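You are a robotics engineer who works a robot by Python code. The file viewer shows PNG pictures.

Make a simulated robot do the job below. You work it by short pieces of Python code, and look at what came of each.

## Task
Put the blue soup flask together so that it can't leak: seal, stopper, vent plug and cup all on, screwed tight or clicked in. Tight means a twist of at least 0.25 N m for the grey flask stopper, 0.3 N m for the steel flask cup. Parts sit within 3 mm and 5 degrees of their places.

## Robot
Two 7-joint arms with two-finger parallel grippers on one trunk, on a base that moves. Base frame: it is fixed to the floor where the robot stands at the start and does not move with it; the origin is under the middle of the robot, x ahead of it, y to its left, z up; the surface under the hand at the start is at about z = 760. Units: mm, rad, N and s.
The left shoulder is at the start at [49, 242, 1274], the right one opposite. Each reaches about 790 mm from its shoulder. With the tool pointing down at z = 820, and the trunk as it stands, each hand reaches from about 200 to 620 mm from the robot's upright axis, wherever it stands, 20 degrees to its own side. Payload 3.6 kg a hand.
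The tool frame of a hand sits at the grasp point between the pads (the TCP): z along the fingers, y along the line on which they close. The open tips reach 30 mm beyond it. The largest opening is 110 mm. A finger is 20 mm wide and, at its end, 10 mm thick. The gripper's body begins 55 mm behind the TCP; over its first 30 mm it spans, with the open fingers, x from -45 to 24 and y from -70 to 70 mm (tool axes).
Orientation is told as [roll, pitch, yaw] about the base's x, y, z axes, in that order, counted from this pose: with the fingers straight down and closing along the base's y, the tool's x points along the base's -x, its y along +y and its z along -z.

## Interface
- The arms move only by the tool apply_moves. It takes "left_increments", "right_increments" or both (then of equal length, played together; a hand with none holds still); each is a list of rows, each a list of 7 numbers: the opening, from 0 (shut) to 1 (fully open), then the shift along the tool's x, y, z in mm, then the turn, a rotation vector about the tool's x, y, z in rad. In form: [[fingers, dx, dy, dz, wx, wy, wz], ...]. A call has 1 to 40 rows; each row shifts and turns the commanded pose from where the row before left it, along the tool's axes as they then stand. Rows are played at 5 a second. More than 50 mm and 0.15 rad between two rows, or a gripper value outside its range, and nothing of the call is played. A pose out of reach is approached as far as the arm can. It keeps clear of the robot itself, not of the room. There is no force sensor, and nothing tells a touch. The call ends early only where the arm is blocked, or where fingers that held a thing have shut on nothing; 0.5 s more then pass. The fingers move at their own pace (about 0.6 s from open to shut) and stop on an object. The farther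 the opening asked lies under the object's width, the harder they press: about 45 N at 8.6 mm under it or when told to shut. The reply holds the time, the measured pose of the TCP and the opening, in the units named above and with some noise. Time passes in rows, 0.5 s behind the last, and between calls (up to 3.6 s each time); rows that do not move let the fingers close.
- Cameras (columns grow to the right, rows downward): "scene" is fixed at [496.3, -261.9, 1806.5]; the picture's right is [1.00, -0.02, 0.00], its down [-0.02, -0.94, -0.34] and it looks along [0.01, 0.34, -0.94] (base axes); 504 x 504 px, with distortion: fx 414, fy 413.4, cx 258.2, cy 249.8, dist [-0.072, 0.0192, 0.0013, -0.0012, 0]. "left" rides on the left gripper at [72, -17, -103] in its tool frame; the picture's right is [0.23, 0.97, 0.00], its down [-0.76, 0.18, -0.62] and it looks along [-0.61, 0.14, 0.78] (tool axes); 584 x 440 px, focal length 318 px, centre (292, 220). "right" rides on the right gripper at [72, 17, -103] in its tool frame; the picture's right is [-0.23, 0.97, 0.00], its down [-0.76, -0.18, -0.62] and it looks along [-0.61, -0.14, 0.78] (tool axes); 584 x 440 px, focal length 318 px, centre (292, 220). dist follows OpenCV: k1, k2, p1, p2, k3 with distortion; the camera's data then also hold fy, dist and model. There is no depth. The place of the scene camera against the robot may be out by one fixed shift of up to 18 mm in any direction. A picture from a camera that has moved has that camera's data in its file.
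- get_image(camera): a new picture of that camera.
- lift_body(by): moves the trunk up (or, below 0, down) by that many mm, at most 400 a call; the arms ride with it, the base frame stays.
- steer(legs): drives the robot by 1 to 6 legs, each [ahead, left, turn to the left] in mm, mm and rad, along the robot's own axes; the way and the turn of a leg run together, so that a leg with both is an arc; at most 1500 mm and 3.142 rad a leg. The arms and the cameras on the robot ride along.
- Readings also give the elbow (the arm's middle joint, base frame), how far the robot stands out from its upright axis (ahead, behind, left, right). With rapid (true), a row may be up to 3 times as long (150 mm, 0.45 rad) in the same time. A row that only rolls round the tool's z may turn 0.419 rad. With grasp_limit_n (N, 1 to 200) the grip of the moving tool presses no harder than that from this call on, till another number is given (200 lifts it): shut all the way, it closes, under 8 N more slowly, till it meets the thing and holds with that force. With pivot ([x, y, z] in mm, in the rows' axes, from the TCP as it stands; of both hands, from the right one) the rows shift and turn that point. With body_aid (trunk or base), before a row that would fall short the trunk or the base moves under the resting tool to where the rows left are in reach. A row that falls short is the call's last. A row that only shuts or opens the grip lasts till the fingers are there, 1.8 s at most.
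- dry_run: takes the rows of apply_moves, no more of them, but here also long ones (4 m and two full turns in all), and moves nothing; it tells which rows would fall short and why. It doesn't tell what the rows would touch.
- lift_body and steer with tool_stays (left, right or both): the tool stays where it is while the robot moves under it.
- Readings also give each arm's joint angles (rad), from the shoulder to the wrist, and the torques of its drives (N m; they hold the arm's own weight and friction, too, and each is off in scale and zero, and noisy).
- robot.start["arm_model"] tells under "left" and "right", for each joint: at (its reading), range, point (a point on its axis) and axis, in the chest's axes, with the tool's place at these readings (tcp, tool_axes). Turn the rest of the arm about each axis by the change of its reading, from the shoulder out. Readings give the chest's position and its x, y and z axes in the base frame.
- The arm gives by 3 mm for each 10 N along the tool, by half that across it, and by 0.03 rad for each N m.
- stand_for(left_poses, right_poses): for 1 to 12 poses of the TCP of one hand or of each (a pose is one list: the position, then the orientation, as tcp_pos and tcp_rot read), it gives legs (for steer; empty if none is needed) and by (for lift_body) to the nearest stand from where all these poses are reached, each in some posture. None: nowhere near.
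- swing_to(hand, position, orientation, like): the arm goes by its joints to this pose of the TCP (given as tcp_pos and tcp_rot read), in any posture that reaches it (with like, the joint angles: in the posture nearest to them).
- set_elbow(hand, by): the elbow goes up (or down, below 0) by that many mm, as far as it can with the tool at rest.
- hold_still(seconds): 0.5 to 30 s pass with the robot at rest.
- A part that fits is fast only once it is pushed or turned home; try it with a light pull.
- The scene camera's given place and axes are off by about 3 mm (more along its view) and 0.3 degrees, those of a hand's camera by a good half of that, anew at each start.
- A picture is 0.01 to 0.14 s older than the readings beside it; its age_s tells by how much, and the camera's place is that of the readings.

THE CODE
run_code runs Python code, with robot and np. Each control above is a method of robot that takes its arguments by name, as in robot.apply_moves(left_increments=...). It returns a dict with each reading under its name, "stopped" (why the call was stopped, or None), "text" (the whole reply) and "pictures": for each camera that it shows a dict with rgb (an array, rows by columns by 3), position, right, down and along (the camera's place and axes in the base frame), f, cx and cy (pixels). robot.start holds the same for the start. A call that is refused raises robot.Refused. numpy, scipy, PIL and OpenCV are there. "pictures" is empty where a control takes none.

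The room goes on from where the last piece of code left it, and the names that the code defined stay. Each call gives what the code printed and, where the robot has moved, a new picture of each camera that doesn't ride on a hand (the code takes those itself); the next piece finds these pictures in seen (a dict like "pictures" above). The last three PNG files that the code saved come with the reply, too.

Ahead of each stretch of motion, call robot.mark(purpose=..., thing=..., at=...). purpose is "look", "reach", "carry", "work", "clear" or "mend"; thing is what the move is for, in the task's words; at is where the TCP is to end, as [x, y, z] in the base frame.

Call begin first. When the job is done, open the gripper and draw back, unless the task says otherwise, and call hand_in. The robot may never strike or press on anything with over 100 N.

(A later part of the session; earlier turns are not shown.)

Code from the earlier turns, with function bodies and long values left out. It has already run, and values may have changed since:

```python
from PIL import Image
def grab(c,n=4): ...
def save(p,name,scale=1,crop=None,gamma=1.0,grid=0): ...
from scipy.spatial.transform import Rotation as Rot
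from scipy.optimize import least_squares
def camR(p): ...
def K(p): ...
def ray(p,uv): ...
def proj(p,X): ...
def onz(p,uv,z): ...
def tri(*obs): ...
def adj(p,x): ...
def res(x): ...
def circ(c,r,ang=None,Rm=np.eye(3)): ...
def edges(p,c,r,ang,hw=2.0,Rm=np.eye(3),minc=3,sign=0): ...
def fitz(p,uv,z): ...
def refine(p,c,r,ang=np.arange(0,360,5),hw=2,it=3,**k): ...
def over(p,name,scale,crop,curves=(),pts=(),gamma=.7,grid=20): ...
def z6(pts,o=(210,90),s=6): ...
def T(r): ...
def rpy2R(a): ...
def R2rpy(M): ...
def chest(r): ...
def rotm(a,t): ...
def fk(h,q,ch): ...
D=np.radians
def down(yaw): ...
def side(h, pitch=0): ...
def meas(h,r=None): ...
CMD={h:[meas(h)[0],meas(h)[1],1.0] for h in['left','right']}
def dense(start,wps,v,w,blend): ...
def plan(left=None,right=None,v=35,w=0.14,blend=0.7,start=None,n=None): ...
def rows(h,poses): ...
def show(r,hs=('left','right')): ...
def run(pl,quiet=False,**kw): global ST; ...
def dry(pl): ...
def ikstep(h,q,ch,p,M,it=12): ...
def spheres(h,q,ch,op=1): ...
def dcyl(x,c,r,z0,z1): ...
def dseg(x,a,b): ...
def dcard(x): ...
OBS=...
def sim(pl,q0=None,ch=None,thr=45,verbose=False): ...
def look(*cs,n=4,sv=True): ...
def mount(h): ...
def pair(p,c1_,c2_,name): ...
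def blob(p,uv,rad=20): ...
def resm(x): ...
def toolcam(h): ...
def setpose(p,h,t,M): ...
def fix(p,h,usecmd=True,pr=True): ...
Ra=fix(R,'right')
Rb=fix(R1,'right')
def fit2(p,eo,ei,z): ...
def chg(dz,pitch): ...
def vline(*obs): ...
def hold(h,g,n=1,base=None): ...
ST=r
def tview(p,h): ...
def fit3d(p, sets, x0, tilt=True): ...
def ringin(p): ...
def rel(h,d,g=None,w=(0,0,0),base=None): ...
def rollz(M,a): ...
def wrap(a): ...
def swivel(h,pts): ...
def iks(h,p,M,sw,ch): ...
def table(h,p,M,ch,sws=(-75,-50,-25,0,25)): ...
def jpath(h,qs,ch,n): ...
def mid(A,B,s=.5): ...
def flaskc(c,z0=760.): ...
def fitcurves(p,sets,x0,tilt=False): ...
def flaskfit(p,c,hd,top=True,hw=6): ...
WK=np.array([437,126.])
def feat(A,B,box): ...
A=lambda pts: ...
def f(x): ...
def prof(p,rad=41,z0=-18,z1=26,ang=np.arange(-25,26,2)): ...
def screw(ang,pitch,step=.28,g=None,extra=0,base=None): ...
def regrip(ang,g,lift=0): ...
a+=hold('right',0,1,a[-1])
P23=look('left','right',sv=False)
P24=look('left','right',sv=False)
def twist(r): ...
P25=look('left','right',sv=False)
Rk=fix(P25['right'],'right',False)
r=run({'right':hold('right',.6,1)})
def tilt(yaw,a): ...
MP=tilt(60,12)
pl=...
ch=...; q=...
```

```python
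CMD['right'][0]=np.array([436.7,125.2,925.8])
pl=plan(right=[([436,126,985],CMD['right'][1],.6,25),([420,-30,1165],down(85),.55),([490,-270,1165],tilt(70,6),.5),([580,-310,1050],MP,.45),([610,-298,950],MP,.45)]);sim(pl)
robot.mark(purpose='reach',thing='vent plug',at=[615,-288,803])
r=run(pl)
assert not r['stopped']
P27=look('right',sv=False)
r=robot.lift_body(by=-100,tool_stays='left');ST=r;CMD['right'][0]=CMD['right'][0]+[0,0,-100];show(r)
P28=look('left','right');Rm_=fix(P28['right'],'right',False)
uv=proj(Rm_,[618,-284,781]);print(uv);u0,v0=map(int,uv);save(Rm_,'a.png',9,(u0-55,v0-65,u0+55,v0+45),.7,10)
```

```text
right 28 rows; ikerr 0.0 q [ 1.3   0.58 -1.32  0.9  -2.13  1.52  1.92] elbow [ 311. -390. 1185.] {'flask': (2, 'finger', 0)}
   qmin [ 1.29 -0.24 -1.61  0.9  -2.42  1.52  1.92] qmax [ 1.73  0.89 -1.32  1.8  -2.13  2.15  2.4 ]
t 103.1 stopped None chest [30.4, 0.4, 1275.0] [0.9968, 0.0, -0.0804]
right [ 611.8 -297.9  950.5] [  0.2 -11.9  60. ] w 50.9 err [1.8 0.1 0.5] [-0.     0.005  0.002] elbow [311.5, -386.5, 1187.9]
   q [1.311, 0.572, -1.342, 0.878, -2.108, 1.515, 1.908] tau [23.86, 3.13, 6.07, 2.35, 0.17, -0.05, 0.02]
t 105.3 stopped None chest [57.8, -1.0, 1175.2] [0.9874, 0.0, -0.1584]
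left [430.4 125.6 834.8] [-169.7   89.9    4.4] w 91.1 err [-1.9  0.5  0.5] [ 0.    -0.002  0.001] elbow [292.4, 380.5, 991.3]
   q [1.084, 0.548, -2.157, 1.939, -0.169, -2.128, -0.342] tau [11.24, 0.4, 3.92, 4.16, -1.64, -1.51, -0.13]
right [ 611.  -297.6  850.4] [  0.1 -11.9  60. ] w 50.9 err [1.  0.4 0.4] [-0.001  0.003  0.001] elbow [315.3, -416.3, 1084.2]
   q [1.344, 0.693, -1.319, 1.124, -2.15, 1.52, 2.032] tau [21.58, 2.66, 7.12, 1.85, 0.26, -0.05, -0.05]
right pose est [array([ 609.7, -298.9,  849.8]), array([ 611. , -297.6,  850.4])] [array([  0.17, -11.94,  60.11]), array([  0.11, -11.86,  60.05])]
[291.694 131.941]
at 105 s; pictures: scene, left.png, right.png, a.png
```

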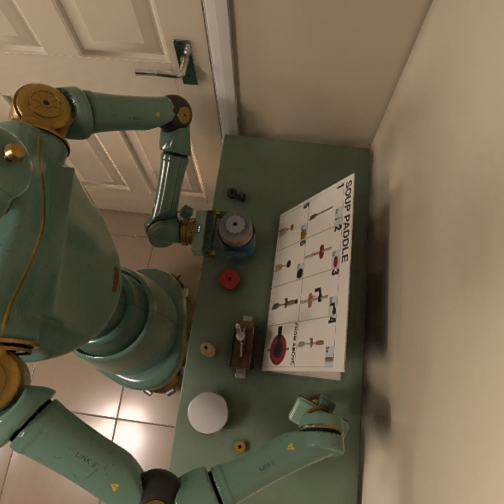

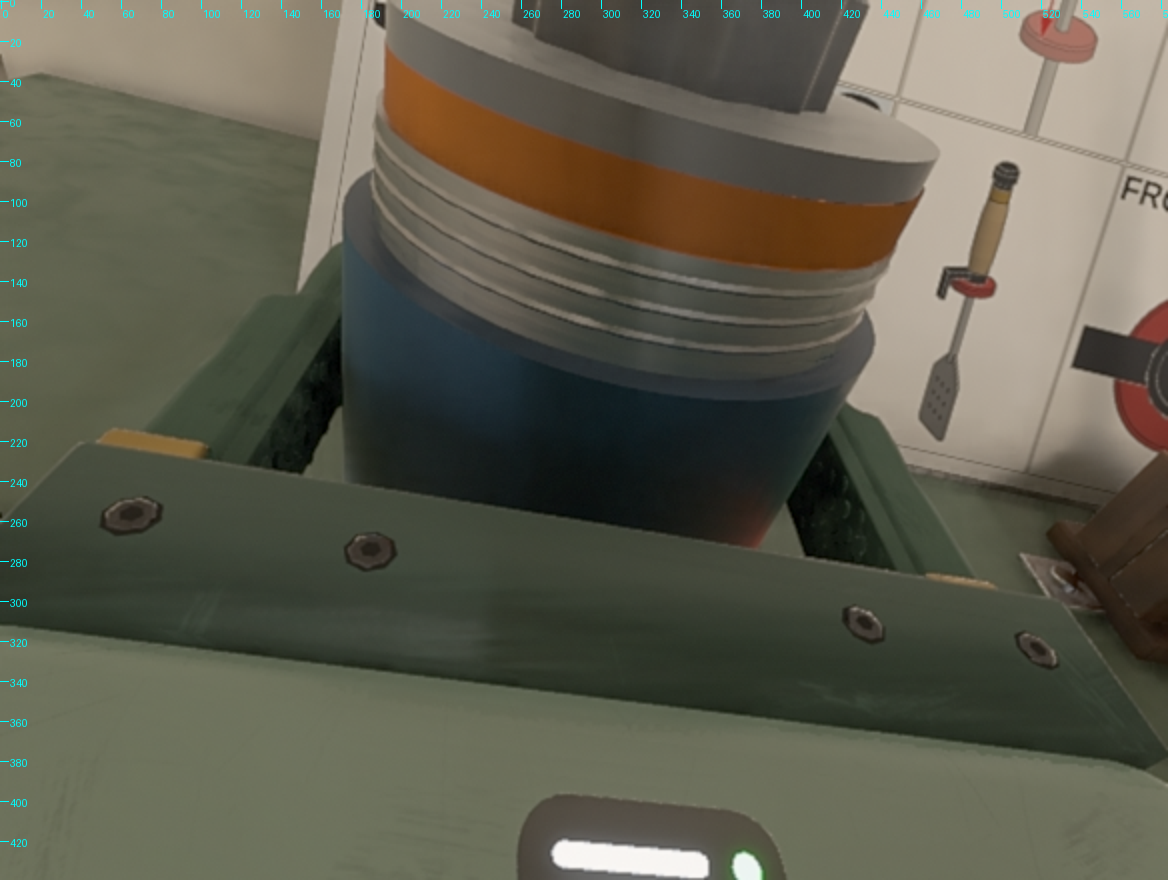

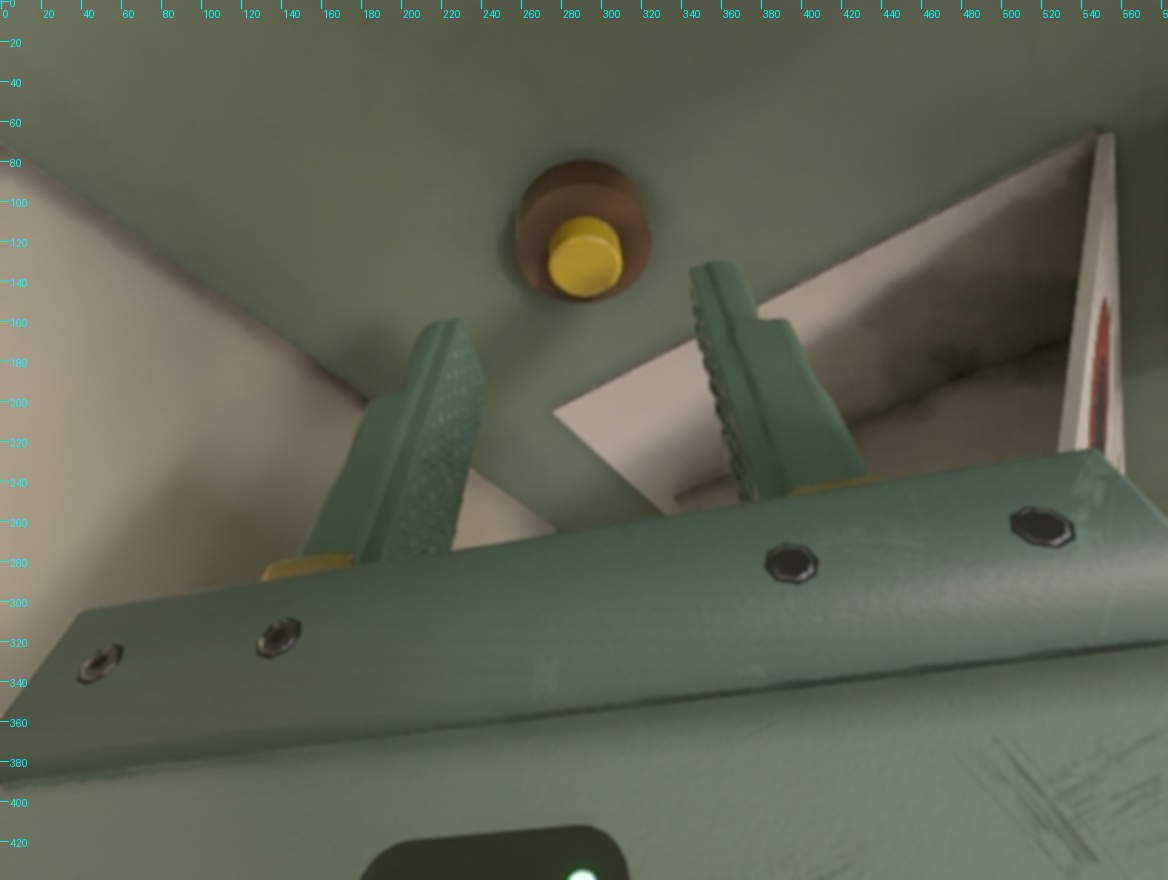

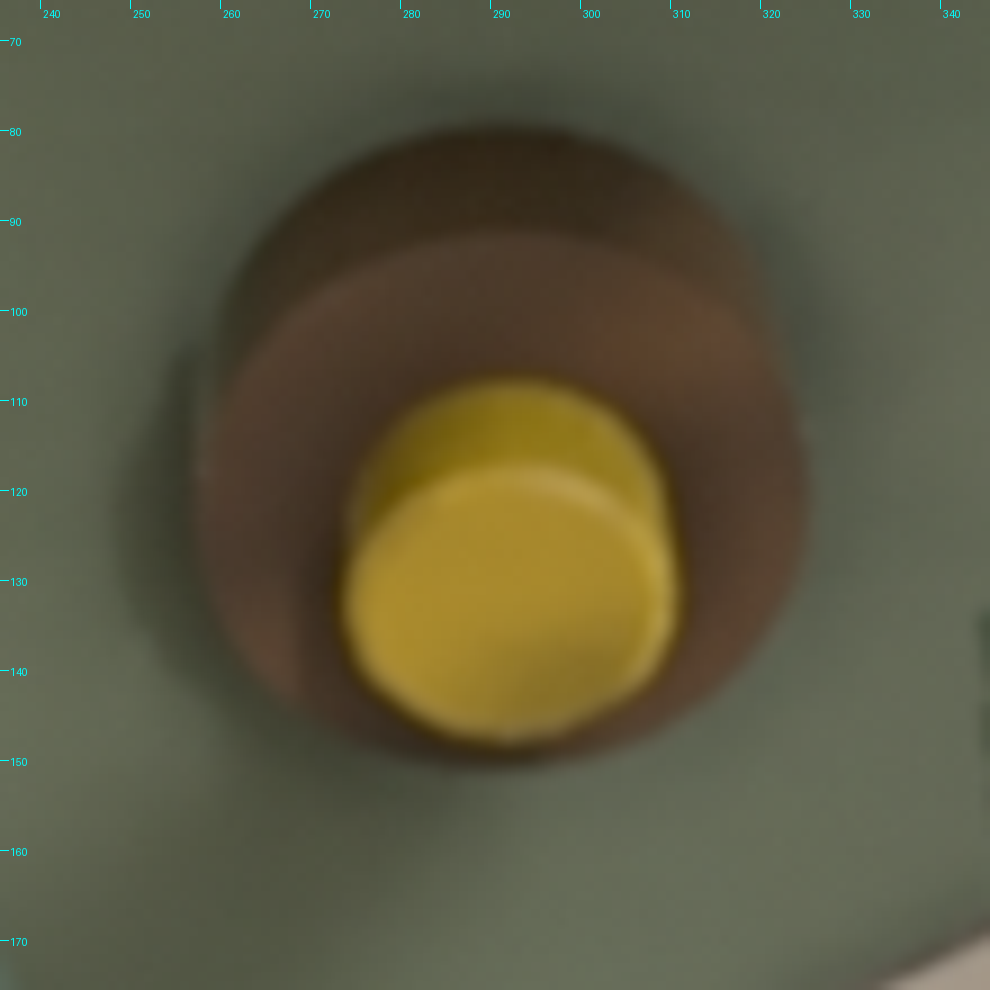

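```python
B=lambda pts:z6(pts,(u0-55,v0-65),9)
Rn=fix(P27['right'],'right',False)
st_top=B([(500,230),(196,490),(810,510),(505,773),(300,297),(720,310),(720,695),(285,680)]);st_bot=B([(500,124),(300,200),(690,195),(400,140),(600,140)])
_,_,ph=refine(Rm_,[618,-284,781],10.5,ang=np.arange(-20,160,10),hw=2.5,sign=-1)
ph=np.r_[ph,B([(512,463),(420,488),(610,490)])]
_,_,ph27=refine(Rn,[618,-284,781],10.5,ang=np.arange(-20,160,10),hw=3,sign=-1)
pbot=B([(515,379),(420,408),(610,408),(375,455),(650,455)])
for z in(778,780,782,784,786): print(z,fitz(Rm_,ph,z)[0],fitz(Rn,ph27,z)[0],onz(Ra,(211.7,186.8),z),onz(Rb,(359,96.7),z))
for z in(768,770,772,774,776):
    c=fitz(Rm_,st_top,z)[0];print(z,c,[np.linalg.norm(onz(Rm_,st_bot,zz)[:,:2]-c[:2],axis=1).mean().round(2) for zz in(759,760,761)])
c=fitz(Rm_,ph,782)[0]
for z in(770,772,774,776):print(z,np.linalg.norm(onz(Rm_,pbot,z)[:,:2]-c[:2],axis=1).mean(),c[2])
```

```text
right pose est [array([ 610.5, -298.9,  949.8]), array([ 611.8, -297.9,  950.5])] [array([  0.16, -11.86,  60.13]), array([  0.23, -11.86,  60.05])]
fit [ 618.023 -283.277  781.   ] 10.29 sd 0.11 n 18
fit [ 617.221 -282.86   781.   ] 10.68 sd 0.1 n 18
778 [ 619.375 -281.58    10.444] [ 617.991 -281.86    10.804] [ 619.741 -284.935  778.   ] [ 619.202 -284.423  778.   ]
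780 [ 618.505 -282.675   10.31 ] [ 617.478 -282.527   10.72 ] [ 618.627 -284.063  780.   ] [ 618.463 -284.301  780.   ]
782 [ 617.634 -283.769   10.177] [ 616.965 -283.194   10.636] [ 617.514 -283.191  782.   ] [ 617.724 -284.179  782.   ]
784 [ 616.764 -284.864   10.044] [ 616.452 -283.861   10.552] [ 616.4   -282.319  784.   ] [ 616.985 -284.058  784.   ]
786 [ 615.893 -285.959    9.91 ] [ 615.939 -284.528   10.468] [ 615.286 -281.448  786.   ] [ 616.246 -283.936  786.   ]
768 [ 619.753 -281.269   20.587] [np.float64(22.43), np.float64(22.87), np.float64(23.32)]
770 [ 618.929 -282.302   20.34 ] [np.float64(21.23), np.float64(21.67), np.float64(22.11)]
772 [ 618.105 -283.334   20.093] [np.float64(20.05), np.float64(20.48), np.float64(20.92)]
774 [ 617.281 -284.367   19.845] [np.float64(18.89), np.float64(19.31), np.float64(19.74)]
776 [ 616.458 -285.399   19.598] [np.float64(17.75), np.float64(18.16), np.float64(18.58)]
770 9.053438159267234 10.176942040903588
772 9.79356528792484 10.176942040903588
774 10.616352819049833 10.176942040903588
776 11.507646661968113 10.176942040903588
at 105 s; pictures: none, as the robot has not moved
```

```python
CMD['right'][0]=Rm_['T'][0].copy()
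MP=tilt(78,5);PG=np.array([617.6,-283.9,778.5])-MP[:,2]*26.3
pl=plan(right=[(PG+[0,0,17],MP,.36),(PG,MP,.3,6)],v=12,blend=.55);pl['right']+=hold('right',0,1,pl['right'][-1]);sim(pl);dry(pl)
r=run(pl,grasp_limit_n=30)
P29=look('right',sv=False)
robot.mark(purpose='carry',thing='vent plug',at=[436,123,940])
r=run(plan(right=[(PG+[0,0,18],MP,0,5),(PG+[-8,-8,60],MP,0)],v=18,blend=.5))
P30=look('right')
a=save(P29['right'],'a.png',5,(235,80,345,210),.7,10);b=save(P30['right'],'a.png',5,(235,80,345,210),.7,10);im=Image.new('RGB',(a.width*2,a.height));im.paste(a,(0,0));im.paste(b,(a.width,0));im.save('a.png')
```

```text
right 10 rows; ikerr 0.1 q [ 1.35  0.52 -1.43  0.87 -2.16  1.52  1.67] elbow [ 344. -372. 1071.] {'card': (30, 'wrist', 9), 'table': (14, 'finger', 9)}
   qmin [ 1.34  0.52 -1.43  0.87 -2.16  1.52  1.67] qmax [ 1.37  0.69 -1.32  1.12 -2.15  1.55  2.03]
every row is in reach
t 108.2 stopped None chest [57.7, -0.8, 1175.2] [0.9874, 0.0, -0.1583]
right [ 616.5 -287.4  805.6] [ 0.1 -4.8 77.9] w 18.6 err [-0.6 -1.3  0.9] [-0.003  0.003 -0.001] elbow [343.2, -372.6, 1069.7]
   q [1.353, 0.522, -1.431, 0.869, -2.157, 1.52, 1.669] tau [22.73, 1.94, 4.96, 1.44, 0.2, 0.05, -0.07]
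t 110.4 stopped None chest [58.1, -1.0, 1175.1] [0.9873, 0.0, -0.1587]
right [ 609.4 -292.8  864.9] [ 0.1 -4.8 77.9] w 18.6 err [0.3 1.3 0.2] [-0.003  0.003 -0.001] elbow [335.3, -401.3, 1102.8]
   q [1.452, 0.634, -1.45, 1.07, -2.169, 1.646, 1.712] tau [23.68, 2.59, 6.88, 1.87, 0.23, 0.1, -0.04]
at 110 s; pictures: scene, right.png, a.png
```

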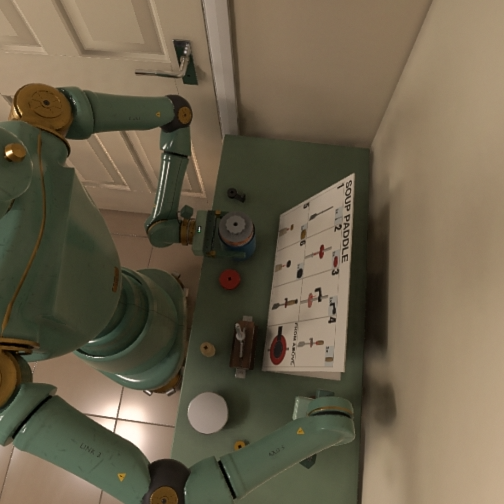

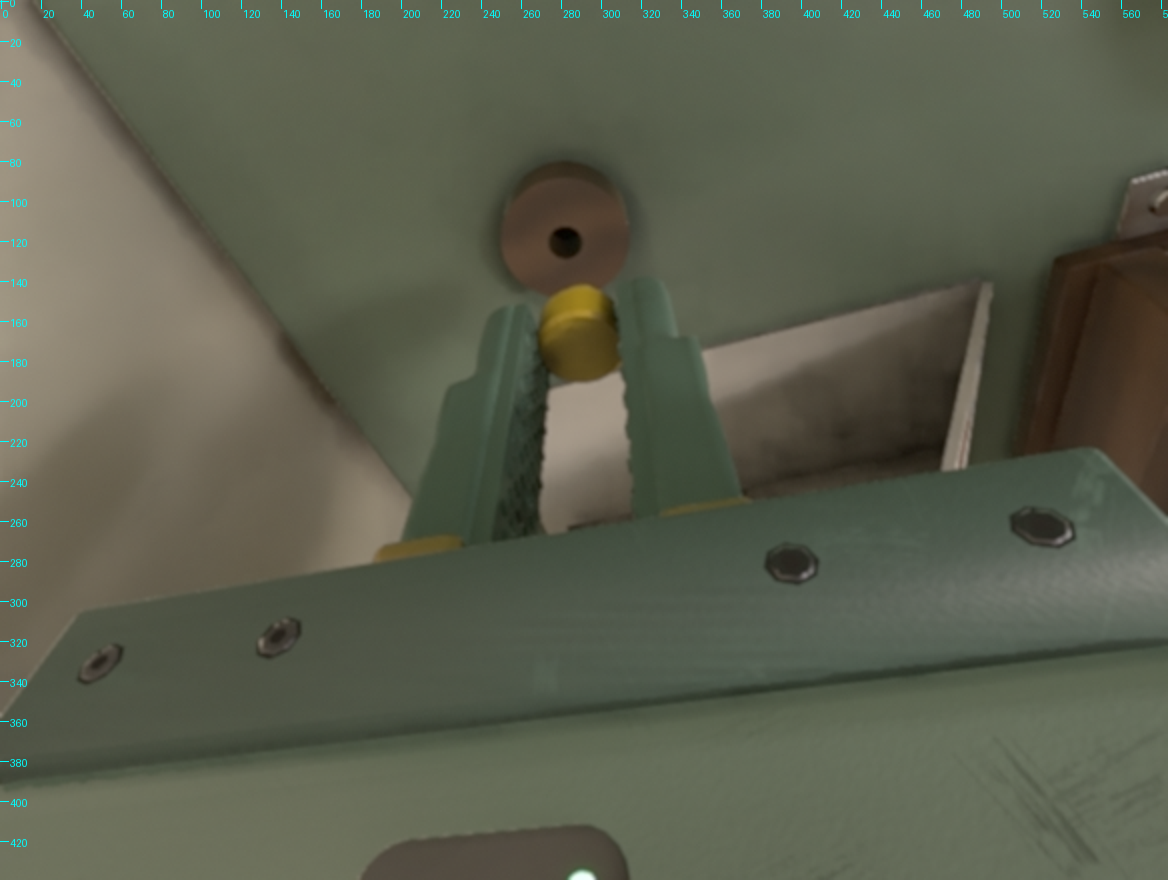

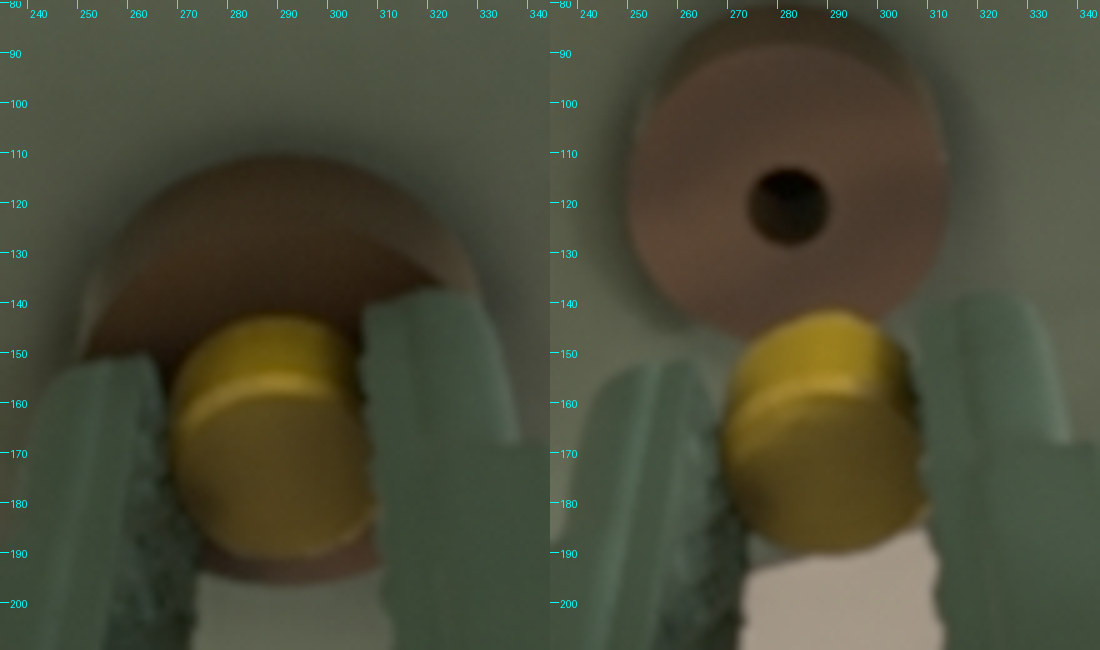

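```python
r=robot.lift_body(by=100,tool_stays='left');ST=r;CMD['right'][0]=CMD['right'][0]+[0,0,100];show(r)
assert not r['stopped']
HOLE=np.array([435.6,125.3,908.]);PH=HOLE+[0,0,5.5]-MP[:,2]*26.3
pl=plan(right=[([570,-305,1070],MP,0),([490,-265,1170],MP,0),([420,-30,1170],MP,0),(PH+[0,0,80],MP,0),(PH+[0,0,32],MP,0,18)]);sim(pl)
print('plug-rod',min(OBS['rod'](a[0]+a[1][:,2]*35)-12 for a in pl['right']))
r=run(pl)
P31=look('left','right',sv=False);save(P31['right'],'a.png',7,(220,50,360,210),.7,10);save(P31['left'],'b.png',2,None,.7,20)
```

```text
t 112.6 stopped None chest [29.3, -0.5, 1276.0] [0.9968, 0.0, -0.08]
left [432.4 126.5 833.4] [   5.9   89.7 -179.9] w 91.1 err [ 0.1  1.4 -0.9] [0.    0.005 0.003] elbow [251.1, 332.0, 1052.5]
   q [0.887, 0.37, -2.204, 1.44, -0.227, -1.958, -0.143] tau [12.64, 0.98, 3.56, 3.05, -1.11, -1.49, -0.27]
right [ 608.2 -291.8  963.7] [-0.2 -5.  78. ] w 18.6 err [-0.9  2.3 -1. ] [-0.001 -0.003 -0.001] elbow [325.8, -371.0, 1209.9]
   q [1.414, 0.517, -1.511, 0.831, -2.086, 1.606, 1.606] tau [25.47, 1.24, 5.65, 0.8, 0.21, 0.11, -0.07]
right 27 rows; ikerr 0.0 q [ 1.36 -0.15 -1.57  1.18 -2.37  1.7   2.61] elbow [ 340. -166. 1188.] {'card': (41, 'box', 0), 'flask': (32, 'finger', 26)}
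   qmin [ 1.36 -0.15 -1.57  0.82 -2.37  1.61  1.6 ] qmax [ 1.78  0.86 -1.4   1.81 -2.08  2.05  2.62]
plug-rod 43.86509994128927
t 118.3 stopped None chest [29.1, -0.4, 1276.1] [0.9968, 0.0, -0.0799]
right [436.2 124.4 971.6] [-0.2 -5.  78. ] w 18.6 err [ 1.1  1.3 -0.1] [-0.001 -0.003 -0.001] elbow [338.6, -165.6, 1186.6]
   q [1.361, -0.152, -1.571, 1.187, -2.372, 1.703, 2.609] tau [19.7, -3.44, 7.36, 2.07, 0.19, -0.01, -0.08]
at 118 s; pictures: scene, a.png, b.png
```

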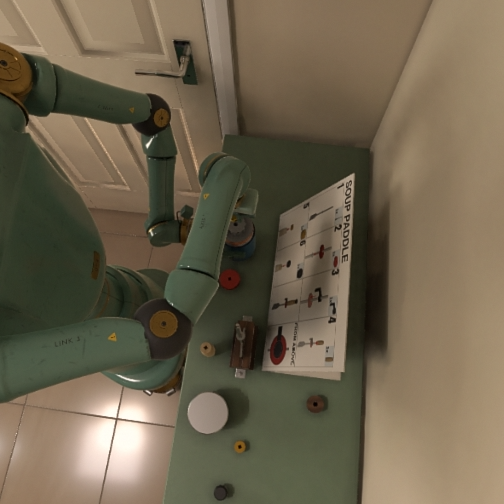

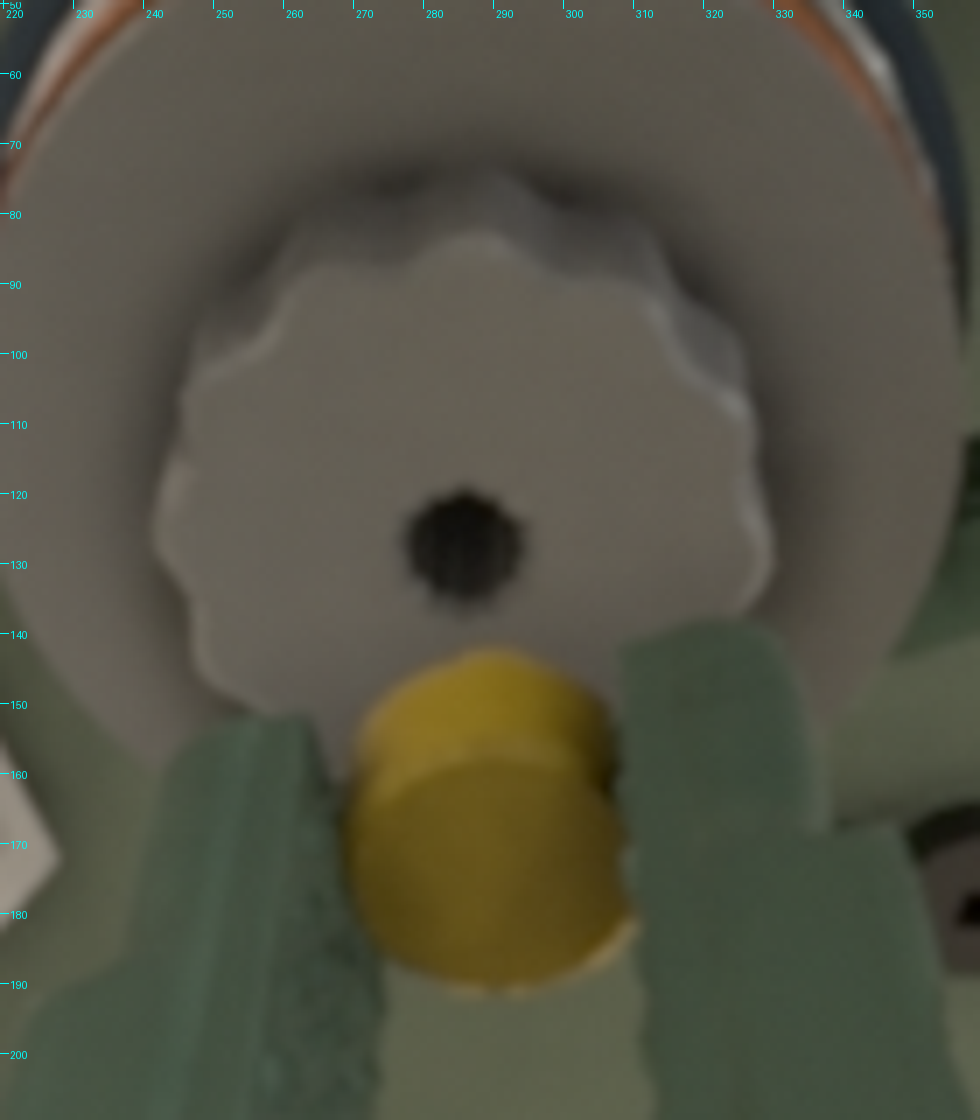

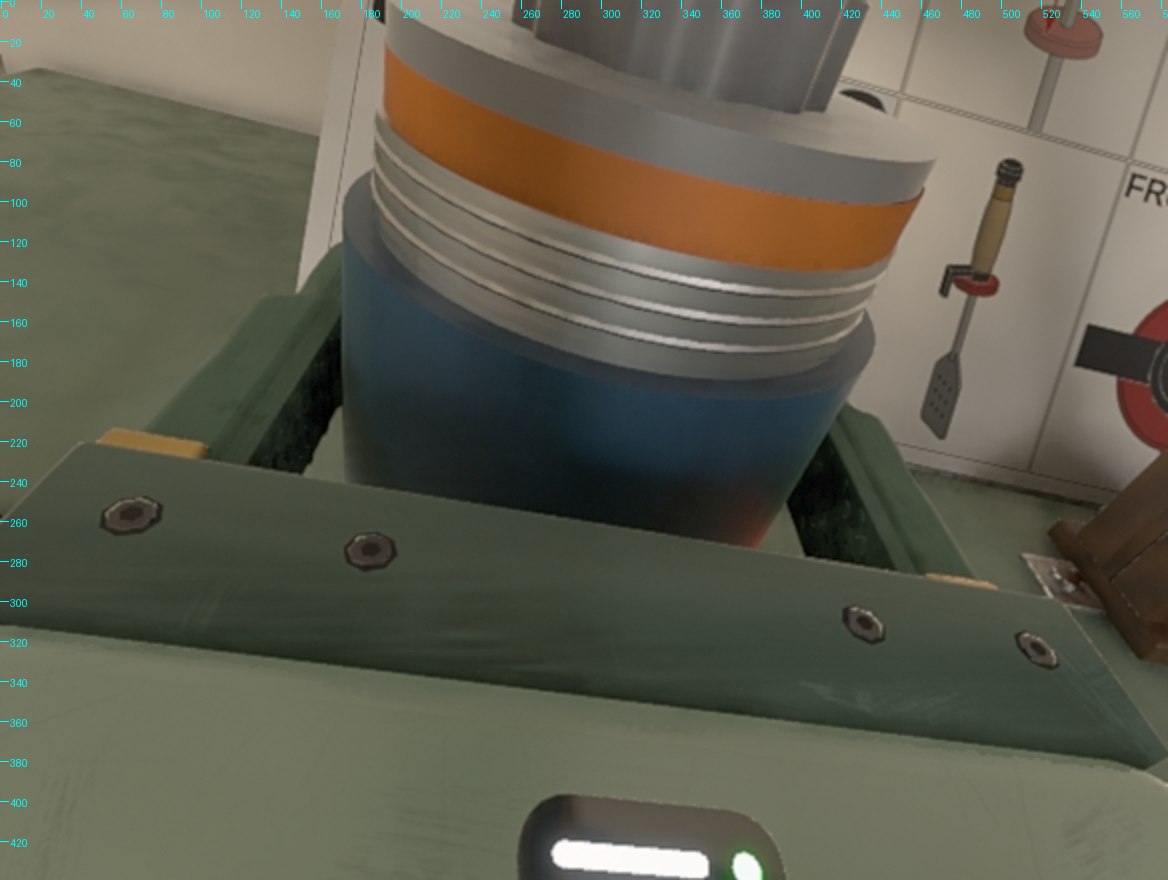

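```python
Ro=fix(P31['right'],'right',False);Rp=fix(P29['right'],'right',False);Rq=fix(P30['right'],'right',False)
g=lambda p:setpose(p,'right',np.zeros(3),MP)
G29,G30,G31=g(P29['right']),g(P30['right']),g(P31['right'])
C=lambda pts:z6(pts,(235,80),5)
sb=C([(288,153),(200,171),(380,172),(140,213),(440,218)]);stp=C([(285,586),(170,251),(400,254),(440,283),(95,340),(200,573),(375,572)])
print('stand',fitcurves(G29,[(sb,20,-12.7),(stp,20,0)],[0,2,-32]))
pt=C([(283,558),(170,450),(285,375),(215,395),(345,390),(200,528),(350,538)]);pb=C([(283,315),(215,338),(345,335),(182,385)])
for z in(-21.5,-22.5,-23.5):
    print(z,fitz(G29,pt,z)[0],onz(G29,C([(283,315)]),z-10))
print('head',fitcurves(G29,[(pt,9.8,0),(pb,10,-9.5)],[0,2,-22]))
E=lambda pts:z6(pts,(220,50),7)
pt31=E([(495,998),(343,850),(490,738),(400,765),(580,765),(390,950),(600,965)])
for z in(-21.5,-22.5,-23.5):
    c=fitz(G31,pt31,z)[0];print(z,c,[ (l,np.linalg.norm(onz(G31,E([(492,648)]),z-9.5-l)[:2]-c[:2]).round(2)) for l in(8,10,12,14)])
zh=908-Ro['T'][0][2]
c_,r_,eh31=refine(G31,[*onz(G31,(286,127.5),zh)],4.6,ang=np.arange(0,360,10),hw=3,sign=1)
_,_,efl=refine(G31,c_+[0,0,-19.5],40.9,ang=np.arange(200,320,4),hw=2,it=1)
_,_,esh=refine(G31,c_+[0,0,-43],45.6,ang=np.arange(185,320,4),hw=2.5,it=1,sign=1)
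_,_,efl2=refine(G31,c_+[0,0,-14],40.9,ang=np.r_[np.arange(-10,5,3),np.arange(125,160,3)],hw=2,it=1)
print(fitcurves(G31,[(eh31,4.6,0),(efl,40.9,-19.5),(esh,45.6,-43),(efl2,40.9,-14.3)],c_))
over(G31,'a.png',5,(190,0,390,210),[circ(c_+[0,0,-19.5],40.9),circ(c_+[0,0,-43],45.6),circ(c_,24)],[eh31,efl,esh,efl2])
```

```text
right pose est [array([433.6, 122.1, 969.6]), array([436.2, 124.4, 971.6])] [array([ 0.05, -4.99, 77.99]), array([-0.17, -4.98, 77.98])]
right pose est [array([ 615.6, -288. ,  804.2]), array([ 616.5, -287.4,  805.6])] [array([ 0.05, -4.85, 78.  ]), array([ 0.11, -4.81, 77.92])]
right pose est [array([ 609. , -294.6,  864.6]), array([ 609.4, -292.8,  864.9])] [array([ 0.08, -4.86, 77.98]), array([ 0.11, -4.81, 77.92])]
stand (array([ -0.186,   3.026, -30.985]), np.float64(0.33))
-21.5 [0.028 1.704 9.816] [ -4.372  -6.967 -31.5  ]
-22.5 [0.312 2.35  9.9  ] [ -4.145  -6.441 -32.5  ]
-23.5 [0.596 2.996 9.984] [ -3.918  -5.915 -33.5  ]
head (array([  0.101,   2.144, -22.07 ]), np.float64(0.15))
-21.5 [0.272 2.001 9.859] [(8, np.float64(6.03)), (10, np.float64(4.89)), (12, np.float64(3.75)), (14, np.float64(2.6))]
-22.5 [0.559 2.649 9.945] [(8, np.float64(6.17)), (10, np.float64(5.03)), (12, np.float64(3.88)), (14, np.float64(2.74))]
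-23.5 [ 0.846  3.298 10.03 ] [(8, np.float64(6.31)), (10, np.float64(5.16)), (12, np.float64(4.02)), (14, np.float64(2.88))]
fit [  1.447   0.154 -62.585] 4.45 sd 0.11 n 36
fit [  0.733  -0.167 -82.085] 40.69 sd 0.56 n 24
fit [   1.409    0.943 -105.585] 45.39 sd 0.06 n 32
fit [  1.12    0.038 -76.585] 40.39 sd 0.14 n 16
(array([  1.744,   1.215, -64.736]), np.float64(0.28))
at 118 s; pictures: a.png
```

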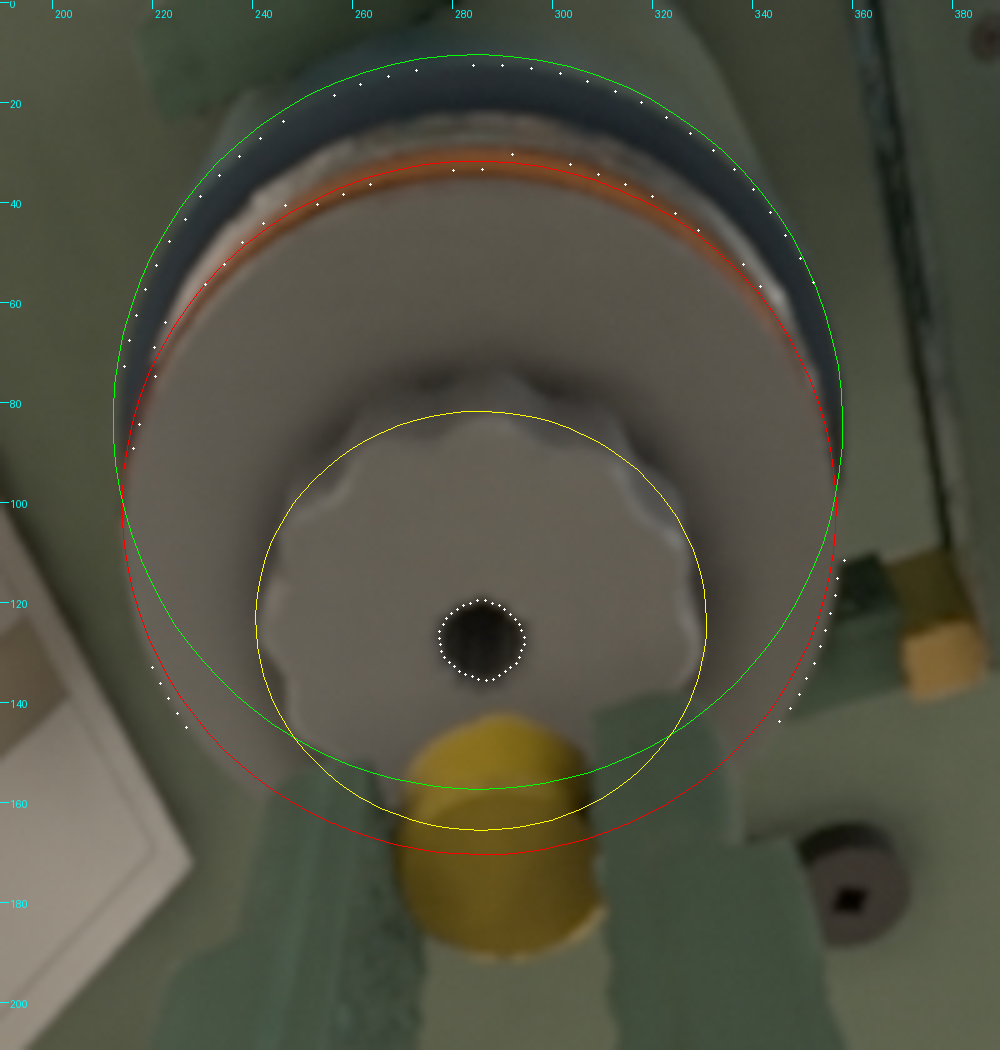

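```python
# calibrate the visible outlines on the picture taken while the knob was held on the tool axis
def stopedges(p,c,cam,hw=2):
    return [edges(p,c+[0,0,-42],45.6,cam+np.arange(-62,63,3),hw,sign=1),edges(p,c+[0,0,-42],41.6,cam+np.arange(-55,56,3),hw,sign=-1)]
def camang(p): return np.degrees(np.arctan2(p['position'][1],p['position'][0]))
T25=setpose(P25['right'],'right',np.zeros(3),down(90))
c25,_,eh25=refine(T25,[0,0,-19.3],4.6,ang=np.arange(0,360,10),hw=3,sign=1)
s25=stopedges(T25,c25,camang(T25),3);s31=stopedges(G31,onz(G31,(286,127.5),-64.5),camang(G31),3)
for z in(-18.5,-19.5,-20.5):
    c=fitz(T25,eh25,z)[0];print('held',z,c,[np.median(np.linalg.norm(onz(T25,e,z-42)[:,:2]-c[:2],axis=1)).round(2) for e in s25],[fitz(T25,e,z-42)[0] for e in s25])
for z in(-63.5,-64.5,-65.5):
    c=fitz(G31,eh31,z)[0];print('now',z,c,[np.median(np.linalg.norm(onz(G31,e,z-42)[:,:2]-c[:2],axis=1)).round(2) for e in s31],[fitz(G31,e,z-42)[0] for e in s31])
p0=CMD['right'][0].copy()
r=run(plan(right=[(p0+[1.55,-1.1,-12],MP,0),(p0+[1.55,-1.1,-18],MP,0,4)],v=7,blend=.5))
P32=look('right',sv=False);G32=g(P32['right'])
c=np.array([.4,2.3,-46.5]);s32=stopedges(G32,c,camang(G32),3)
c31=fitz(G31,eh31,-64.5)[0];rr_=[np.median(np.linalg.norm(onz(G31,e,-64.5-42)[:,:2]-c31[:2],axis=1)) for e in s31]
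def cfix(p,e,z,rad):
    X=onz(p,e,z)[:,:2];return least_squares(lambda x:np.linalg.norm(X-x,axis=1)-rad,[0,0],loss='soft_l1',f_scale=.2).x
print([cfix(G32,e,-46.5-42,k) for e,k in zip(s32,rr_)],[cfix(G31,e,-64.5-42,k) for e,k in zip(s31,rr_)])
over(G32,'a.png',7,(220,70,360,210),[circ(c,4.6),circ(c,23.7),circ(c+[0,0,3],4)],grid=10)
```

```text
fit [  0.009  -0.407 -19.3  ] 4.67 sd 0.39 n 36
held -18.5 [-0.104 -0.869  4.639] [np.float64(45.37), np.float64(40.98)] [array([-0.005, -0.47 , 45.715]), array([ 0.571,  1.337, 43.023])]
held -19.5 [ 0.037 -0.291  4.678] [np.float64(45.78), np.float64(41.38)] [array([ 0.101, -0.039, 45.998]), array([ 0.679,  1.779, 43.288])]
held -20.5 [0.179 0.286 4.717] [np.float64(46.2), np.float64(41.77)] [array([ 0.206,  0.391, 46.281]), array([ 0.788,  2.22 , 43.554])]
now -63.5 [1.648 0.582 4.478] [np.float64(45.14), np.float64(40.84)] [array([ 1.448,  1.126, 45.526]), array([ 2.209,  2.747, 42.857])]
now -64.5 [1.867 1.049 4.506] [np.float64(45.47), np.float64(41.15)] [array([ 1.621,  1.498, 45.753]), array([ 2.385,  3.127, 43.071])]
now -65.5 [2.086 1.516 4.535] [np.float64(45.79), np.float64(41.44)] [array([ 1.793,  1.87 , 45.981]), array([ 2.56 ,  3.507, 43.285])]
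t 119.7 stopped None chest [29.2, -0.3, 1276.1] [0.9968, 0.0, -0.0799]
right [436.3 122.7 953.1] [-0.2 -5.  78. ] w 18.6 err [-0.4  0.7 -0.6] [-0.001 -0.003 -0.001] elbow [335.0, -166.6, 1178.8]
   q [1.326, -0.155, -1.583, 1.157, -2.382, 1.669, 2.606] tau [20.61, -3.64, 7.31, 2.29, 0.16, 0.01, -0.05]
[array([0.341, 2.829]), array([0.393, 2.812])] [array([1.483, 1.187]), array([1.465, 1.176])]
at 120 s; pictures: scene, a.png
```

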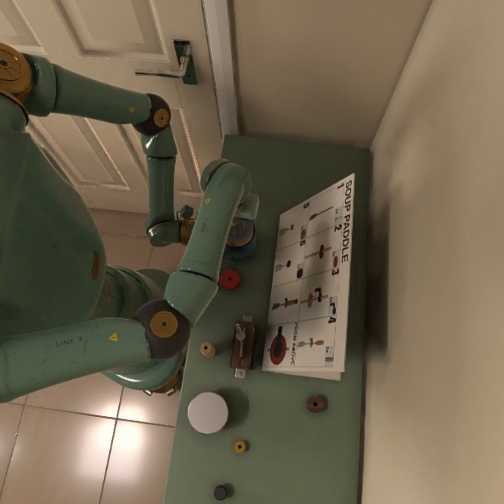

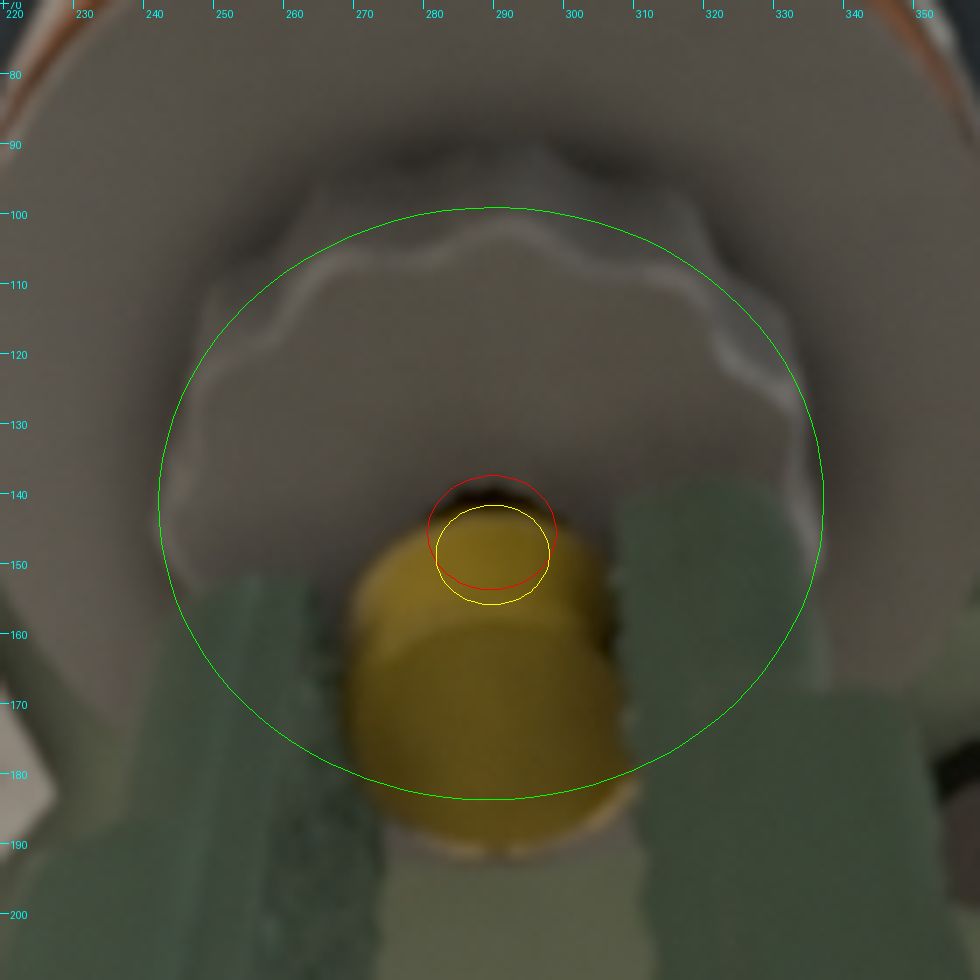

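```python
robot.mark(purpose='work',thing='vent plug (press into the stopper)',at=[436.5,123,937])
def force(r,r0,h='right'):
    p,M,pts,axs=fk(h,r[h+'_joint angles'],chest(r));J=np.cross(axs,p+M[:,2]*30-pts)/1000;dt=np.array(r[h+'_joint torques'])-np.array(r0[h+'_joint torques'])
    w=1/np.array([1,1,.6,.5,.15,.15,.05]);return np.linalg.lstsq(J*w[:,None],dt*w,rcond=None)[0].round(1)
rfree=ST;p1=CMD['right'][0]+[.25,.35,0]
r=run({'right':[[p1+[0,0,-z],MP,0] for z in(1,2,3,4,5.2,6.6,8)]},grasp_limit_n=45);print(force(r,rfree))
P33=look('right',sv=False);G33=g(P33['right']);c=np.array([.45,2.4,-38.5])
over(G33,'a.png',7,(220,70,360,210),[circ(c,4.6),circ(c,23.7)],grid=10)
```

```text
t 121.4 stopped None chest [29.2, -0.3, 1276.0] [0.9968, 0.0, -0.0799]
right [436.7 122.9 945.2] [-0.1 -4.9 78. ] w 18.4 err [-0.2  0.6 -0.5] [-0.003 -0.001 -0.001] elbow [337.3, -161.0, 1172.9]
   q [1.312, -0.162, -1.587, 1.134, -2.384, 1.653, 2.599] tau [19.84, -3.39, 6.77, 2.61, -0.08, -0.05, -0.01]
[ 0.7  0.2 -1.8]
at 121 s; pictures: scene, a.png
```

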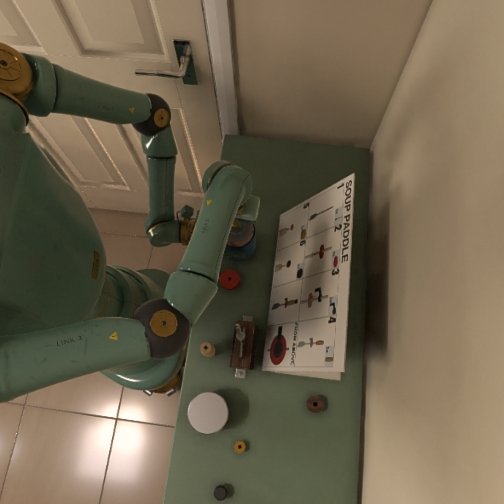

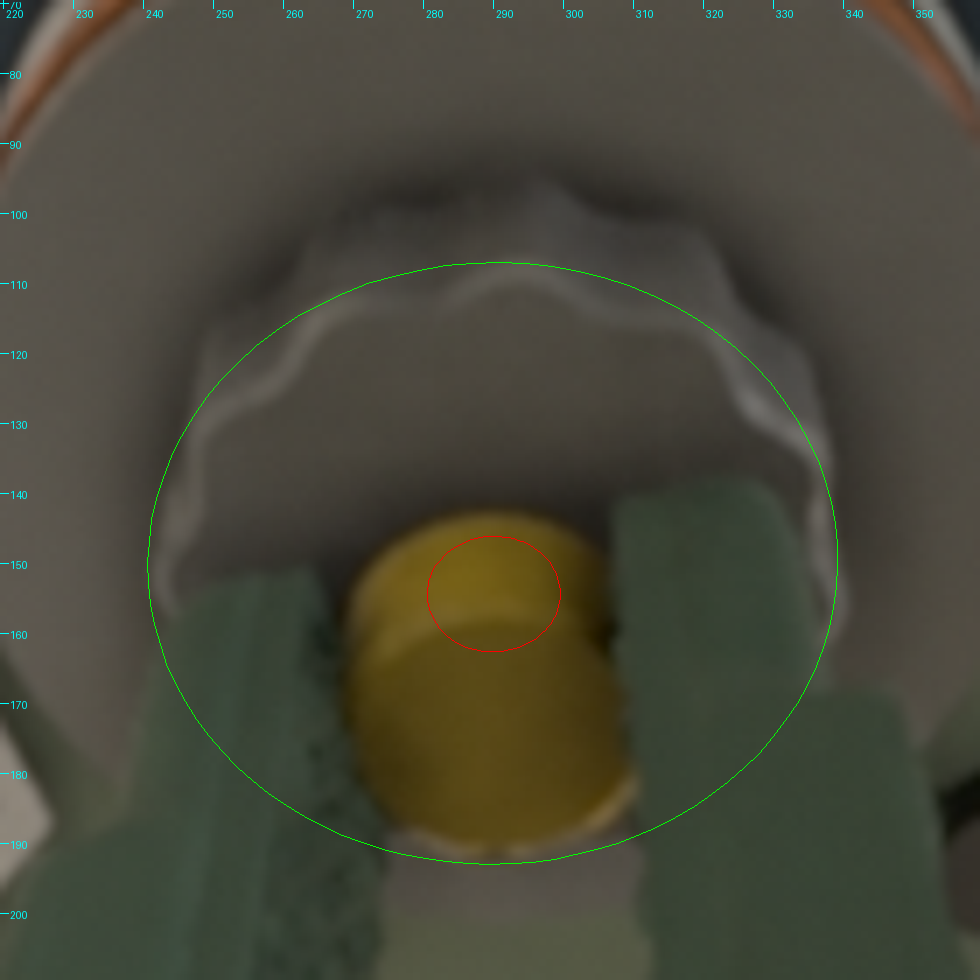

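```python
def depth():
    p=g(look('right',sv=False)['right']);zz=907-ST['right_tcp_pos'][2];c=np.array([.45,2.4,zz]);s=stopedges(p,c,camang(p),3)
    o=least_squares(lambda z:np.concatenate([np.linalg.norm(onz(p,e,z[0]-42)[:,:2]-[.1,2.55],axis=1)-k for e,k in zip(s,rr_)]),[zz],loss='soft_l1',f_scale=.2)
    print('tcp z',ST['right_tcp_pos'][2],'fk z',fk('right',ST['right_joint angles'],chest(ST))[0][2].round(1),'cmd',CMD['right'][0][2].round(1),'knob rel',o.x.round(2),'F',force(ST,rfree),'w',ST['right_width']);return p
r=run({'right':[[p1+[0,0,-z],MP,0] for z in(10,12,14,16,17.5)]},quiet=True);Ga=depth()
r=run({'right':[[p1+[0,0,-z],MP,0] for z in(19,20.5,22,23)]},quiet=True);Gb=depth()
def duo(A_,B_,name,s=5,box=(230,80,350,210)):
    a=save(A_,name,s,box,.7,10);b=save(B_,name,s,box,.7,10);im=Image.new('RGB',(a.width*2,a.height));im.paste(a,(0,0));im.paste(b,(a.width,0));im.save(name)
duo(Ga,Gb,'a.png')
```

```text
tcp z 937.9 fk z 938.3 cmd 936.2 knob rel [-33.63] F [ 2.1  0.6 -8.7] w 18.4
tcp z 938.2 fk z 937.9 cmd 930.7 knob rel [-33.86] F [  2.8   2.6 -24.6] w 18.4
at 124 s; pictures: scene, a.png
```

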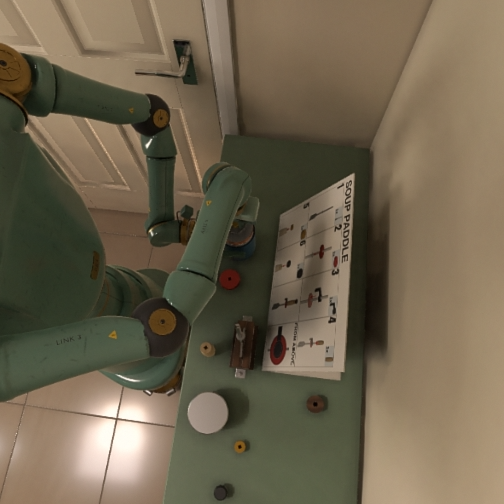

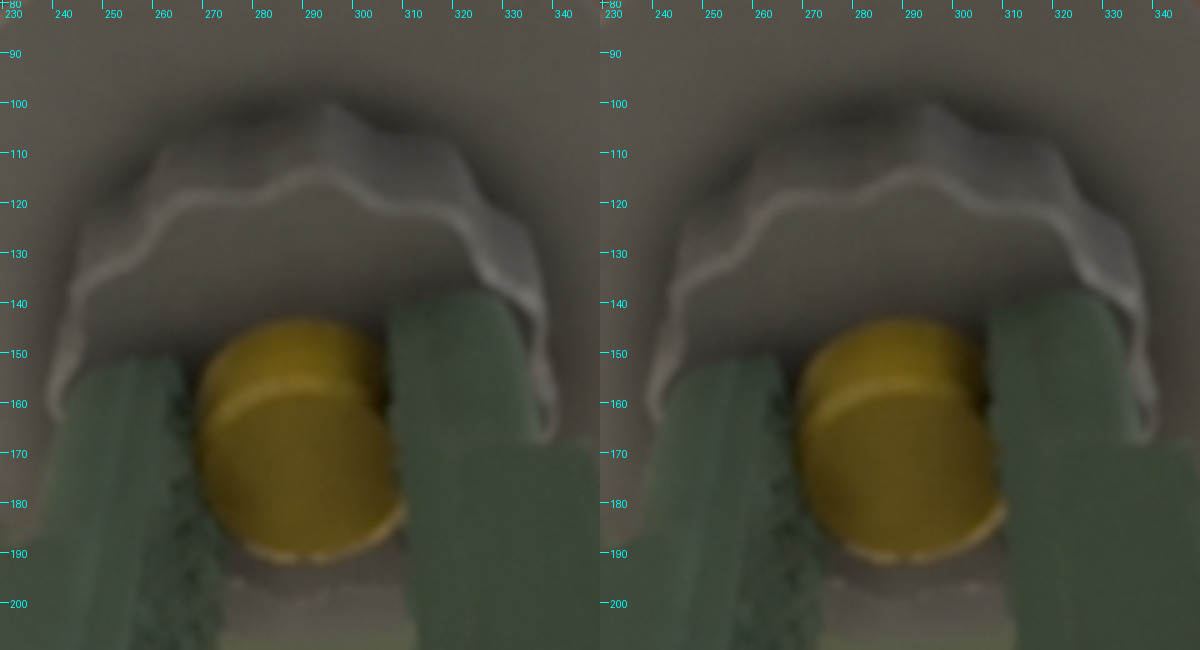

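```python
r=run({'right':[[p1+[0,0,-z],MP,0] for z in(20,17,15,14,13.3)]},quiet=True);Gc=depth();show(r)
print('knob shift',feat(Ga,Gc,(245,95,335,132)),'flange/ring shift',feat(Ga,Gc,(220,20,360,90)),feat(Ga,Gb,(220,20,360,90)),'plug shift',feat(Ga,Gc,(266,138,312,196)))
duo(Ga,Gc,'a.png',4,(215,15,365,215))
```

```text
tcp z 940.4 fk z 940.0 cmd 940.4 knob rel [-33.62] F [ 0.3 -1.1  2.9] w 18.4
t 125.1 stopped None chest [29.9, 0.7, 1276.3] [0.9968, 0.0, -0.0799]
left [433.3 125.7 836.1] [-18.7  89.7 155.4] w 91.1 err [1.  0.6 1.8] [0.002 0.005 0.002] elbow [254.9, 338.0, 1058.2]
   q [0.89, 0.372, -2.204, 1.445, -0.227, -1.96, -0.148] tau [11.4, 1.57, 2.94, 2.59, -0.7, -1.05, -0.1]
right [437.1 122.9 940.4] [-0.1 -5.  78. ] w 18.4 err [0.2 0.6 0. ] [-0.001 -0.002 -0.001] elbow [334.3, -161.8, 1171.3]
   q [1.302, -0.162, -1.592, 1.129, -2.388, 1.642, 2.601] tau [22.17, -3.57, 7.7, 2.31, 0.03, 0.08, -0.07]
knob shift [-0.16 -0.12] flange/ring shift [-0.27  0.02] [-0.31 -0.13] plug shift [-0.1   0.07]
at 125 s; pictures: scene, a.png
```

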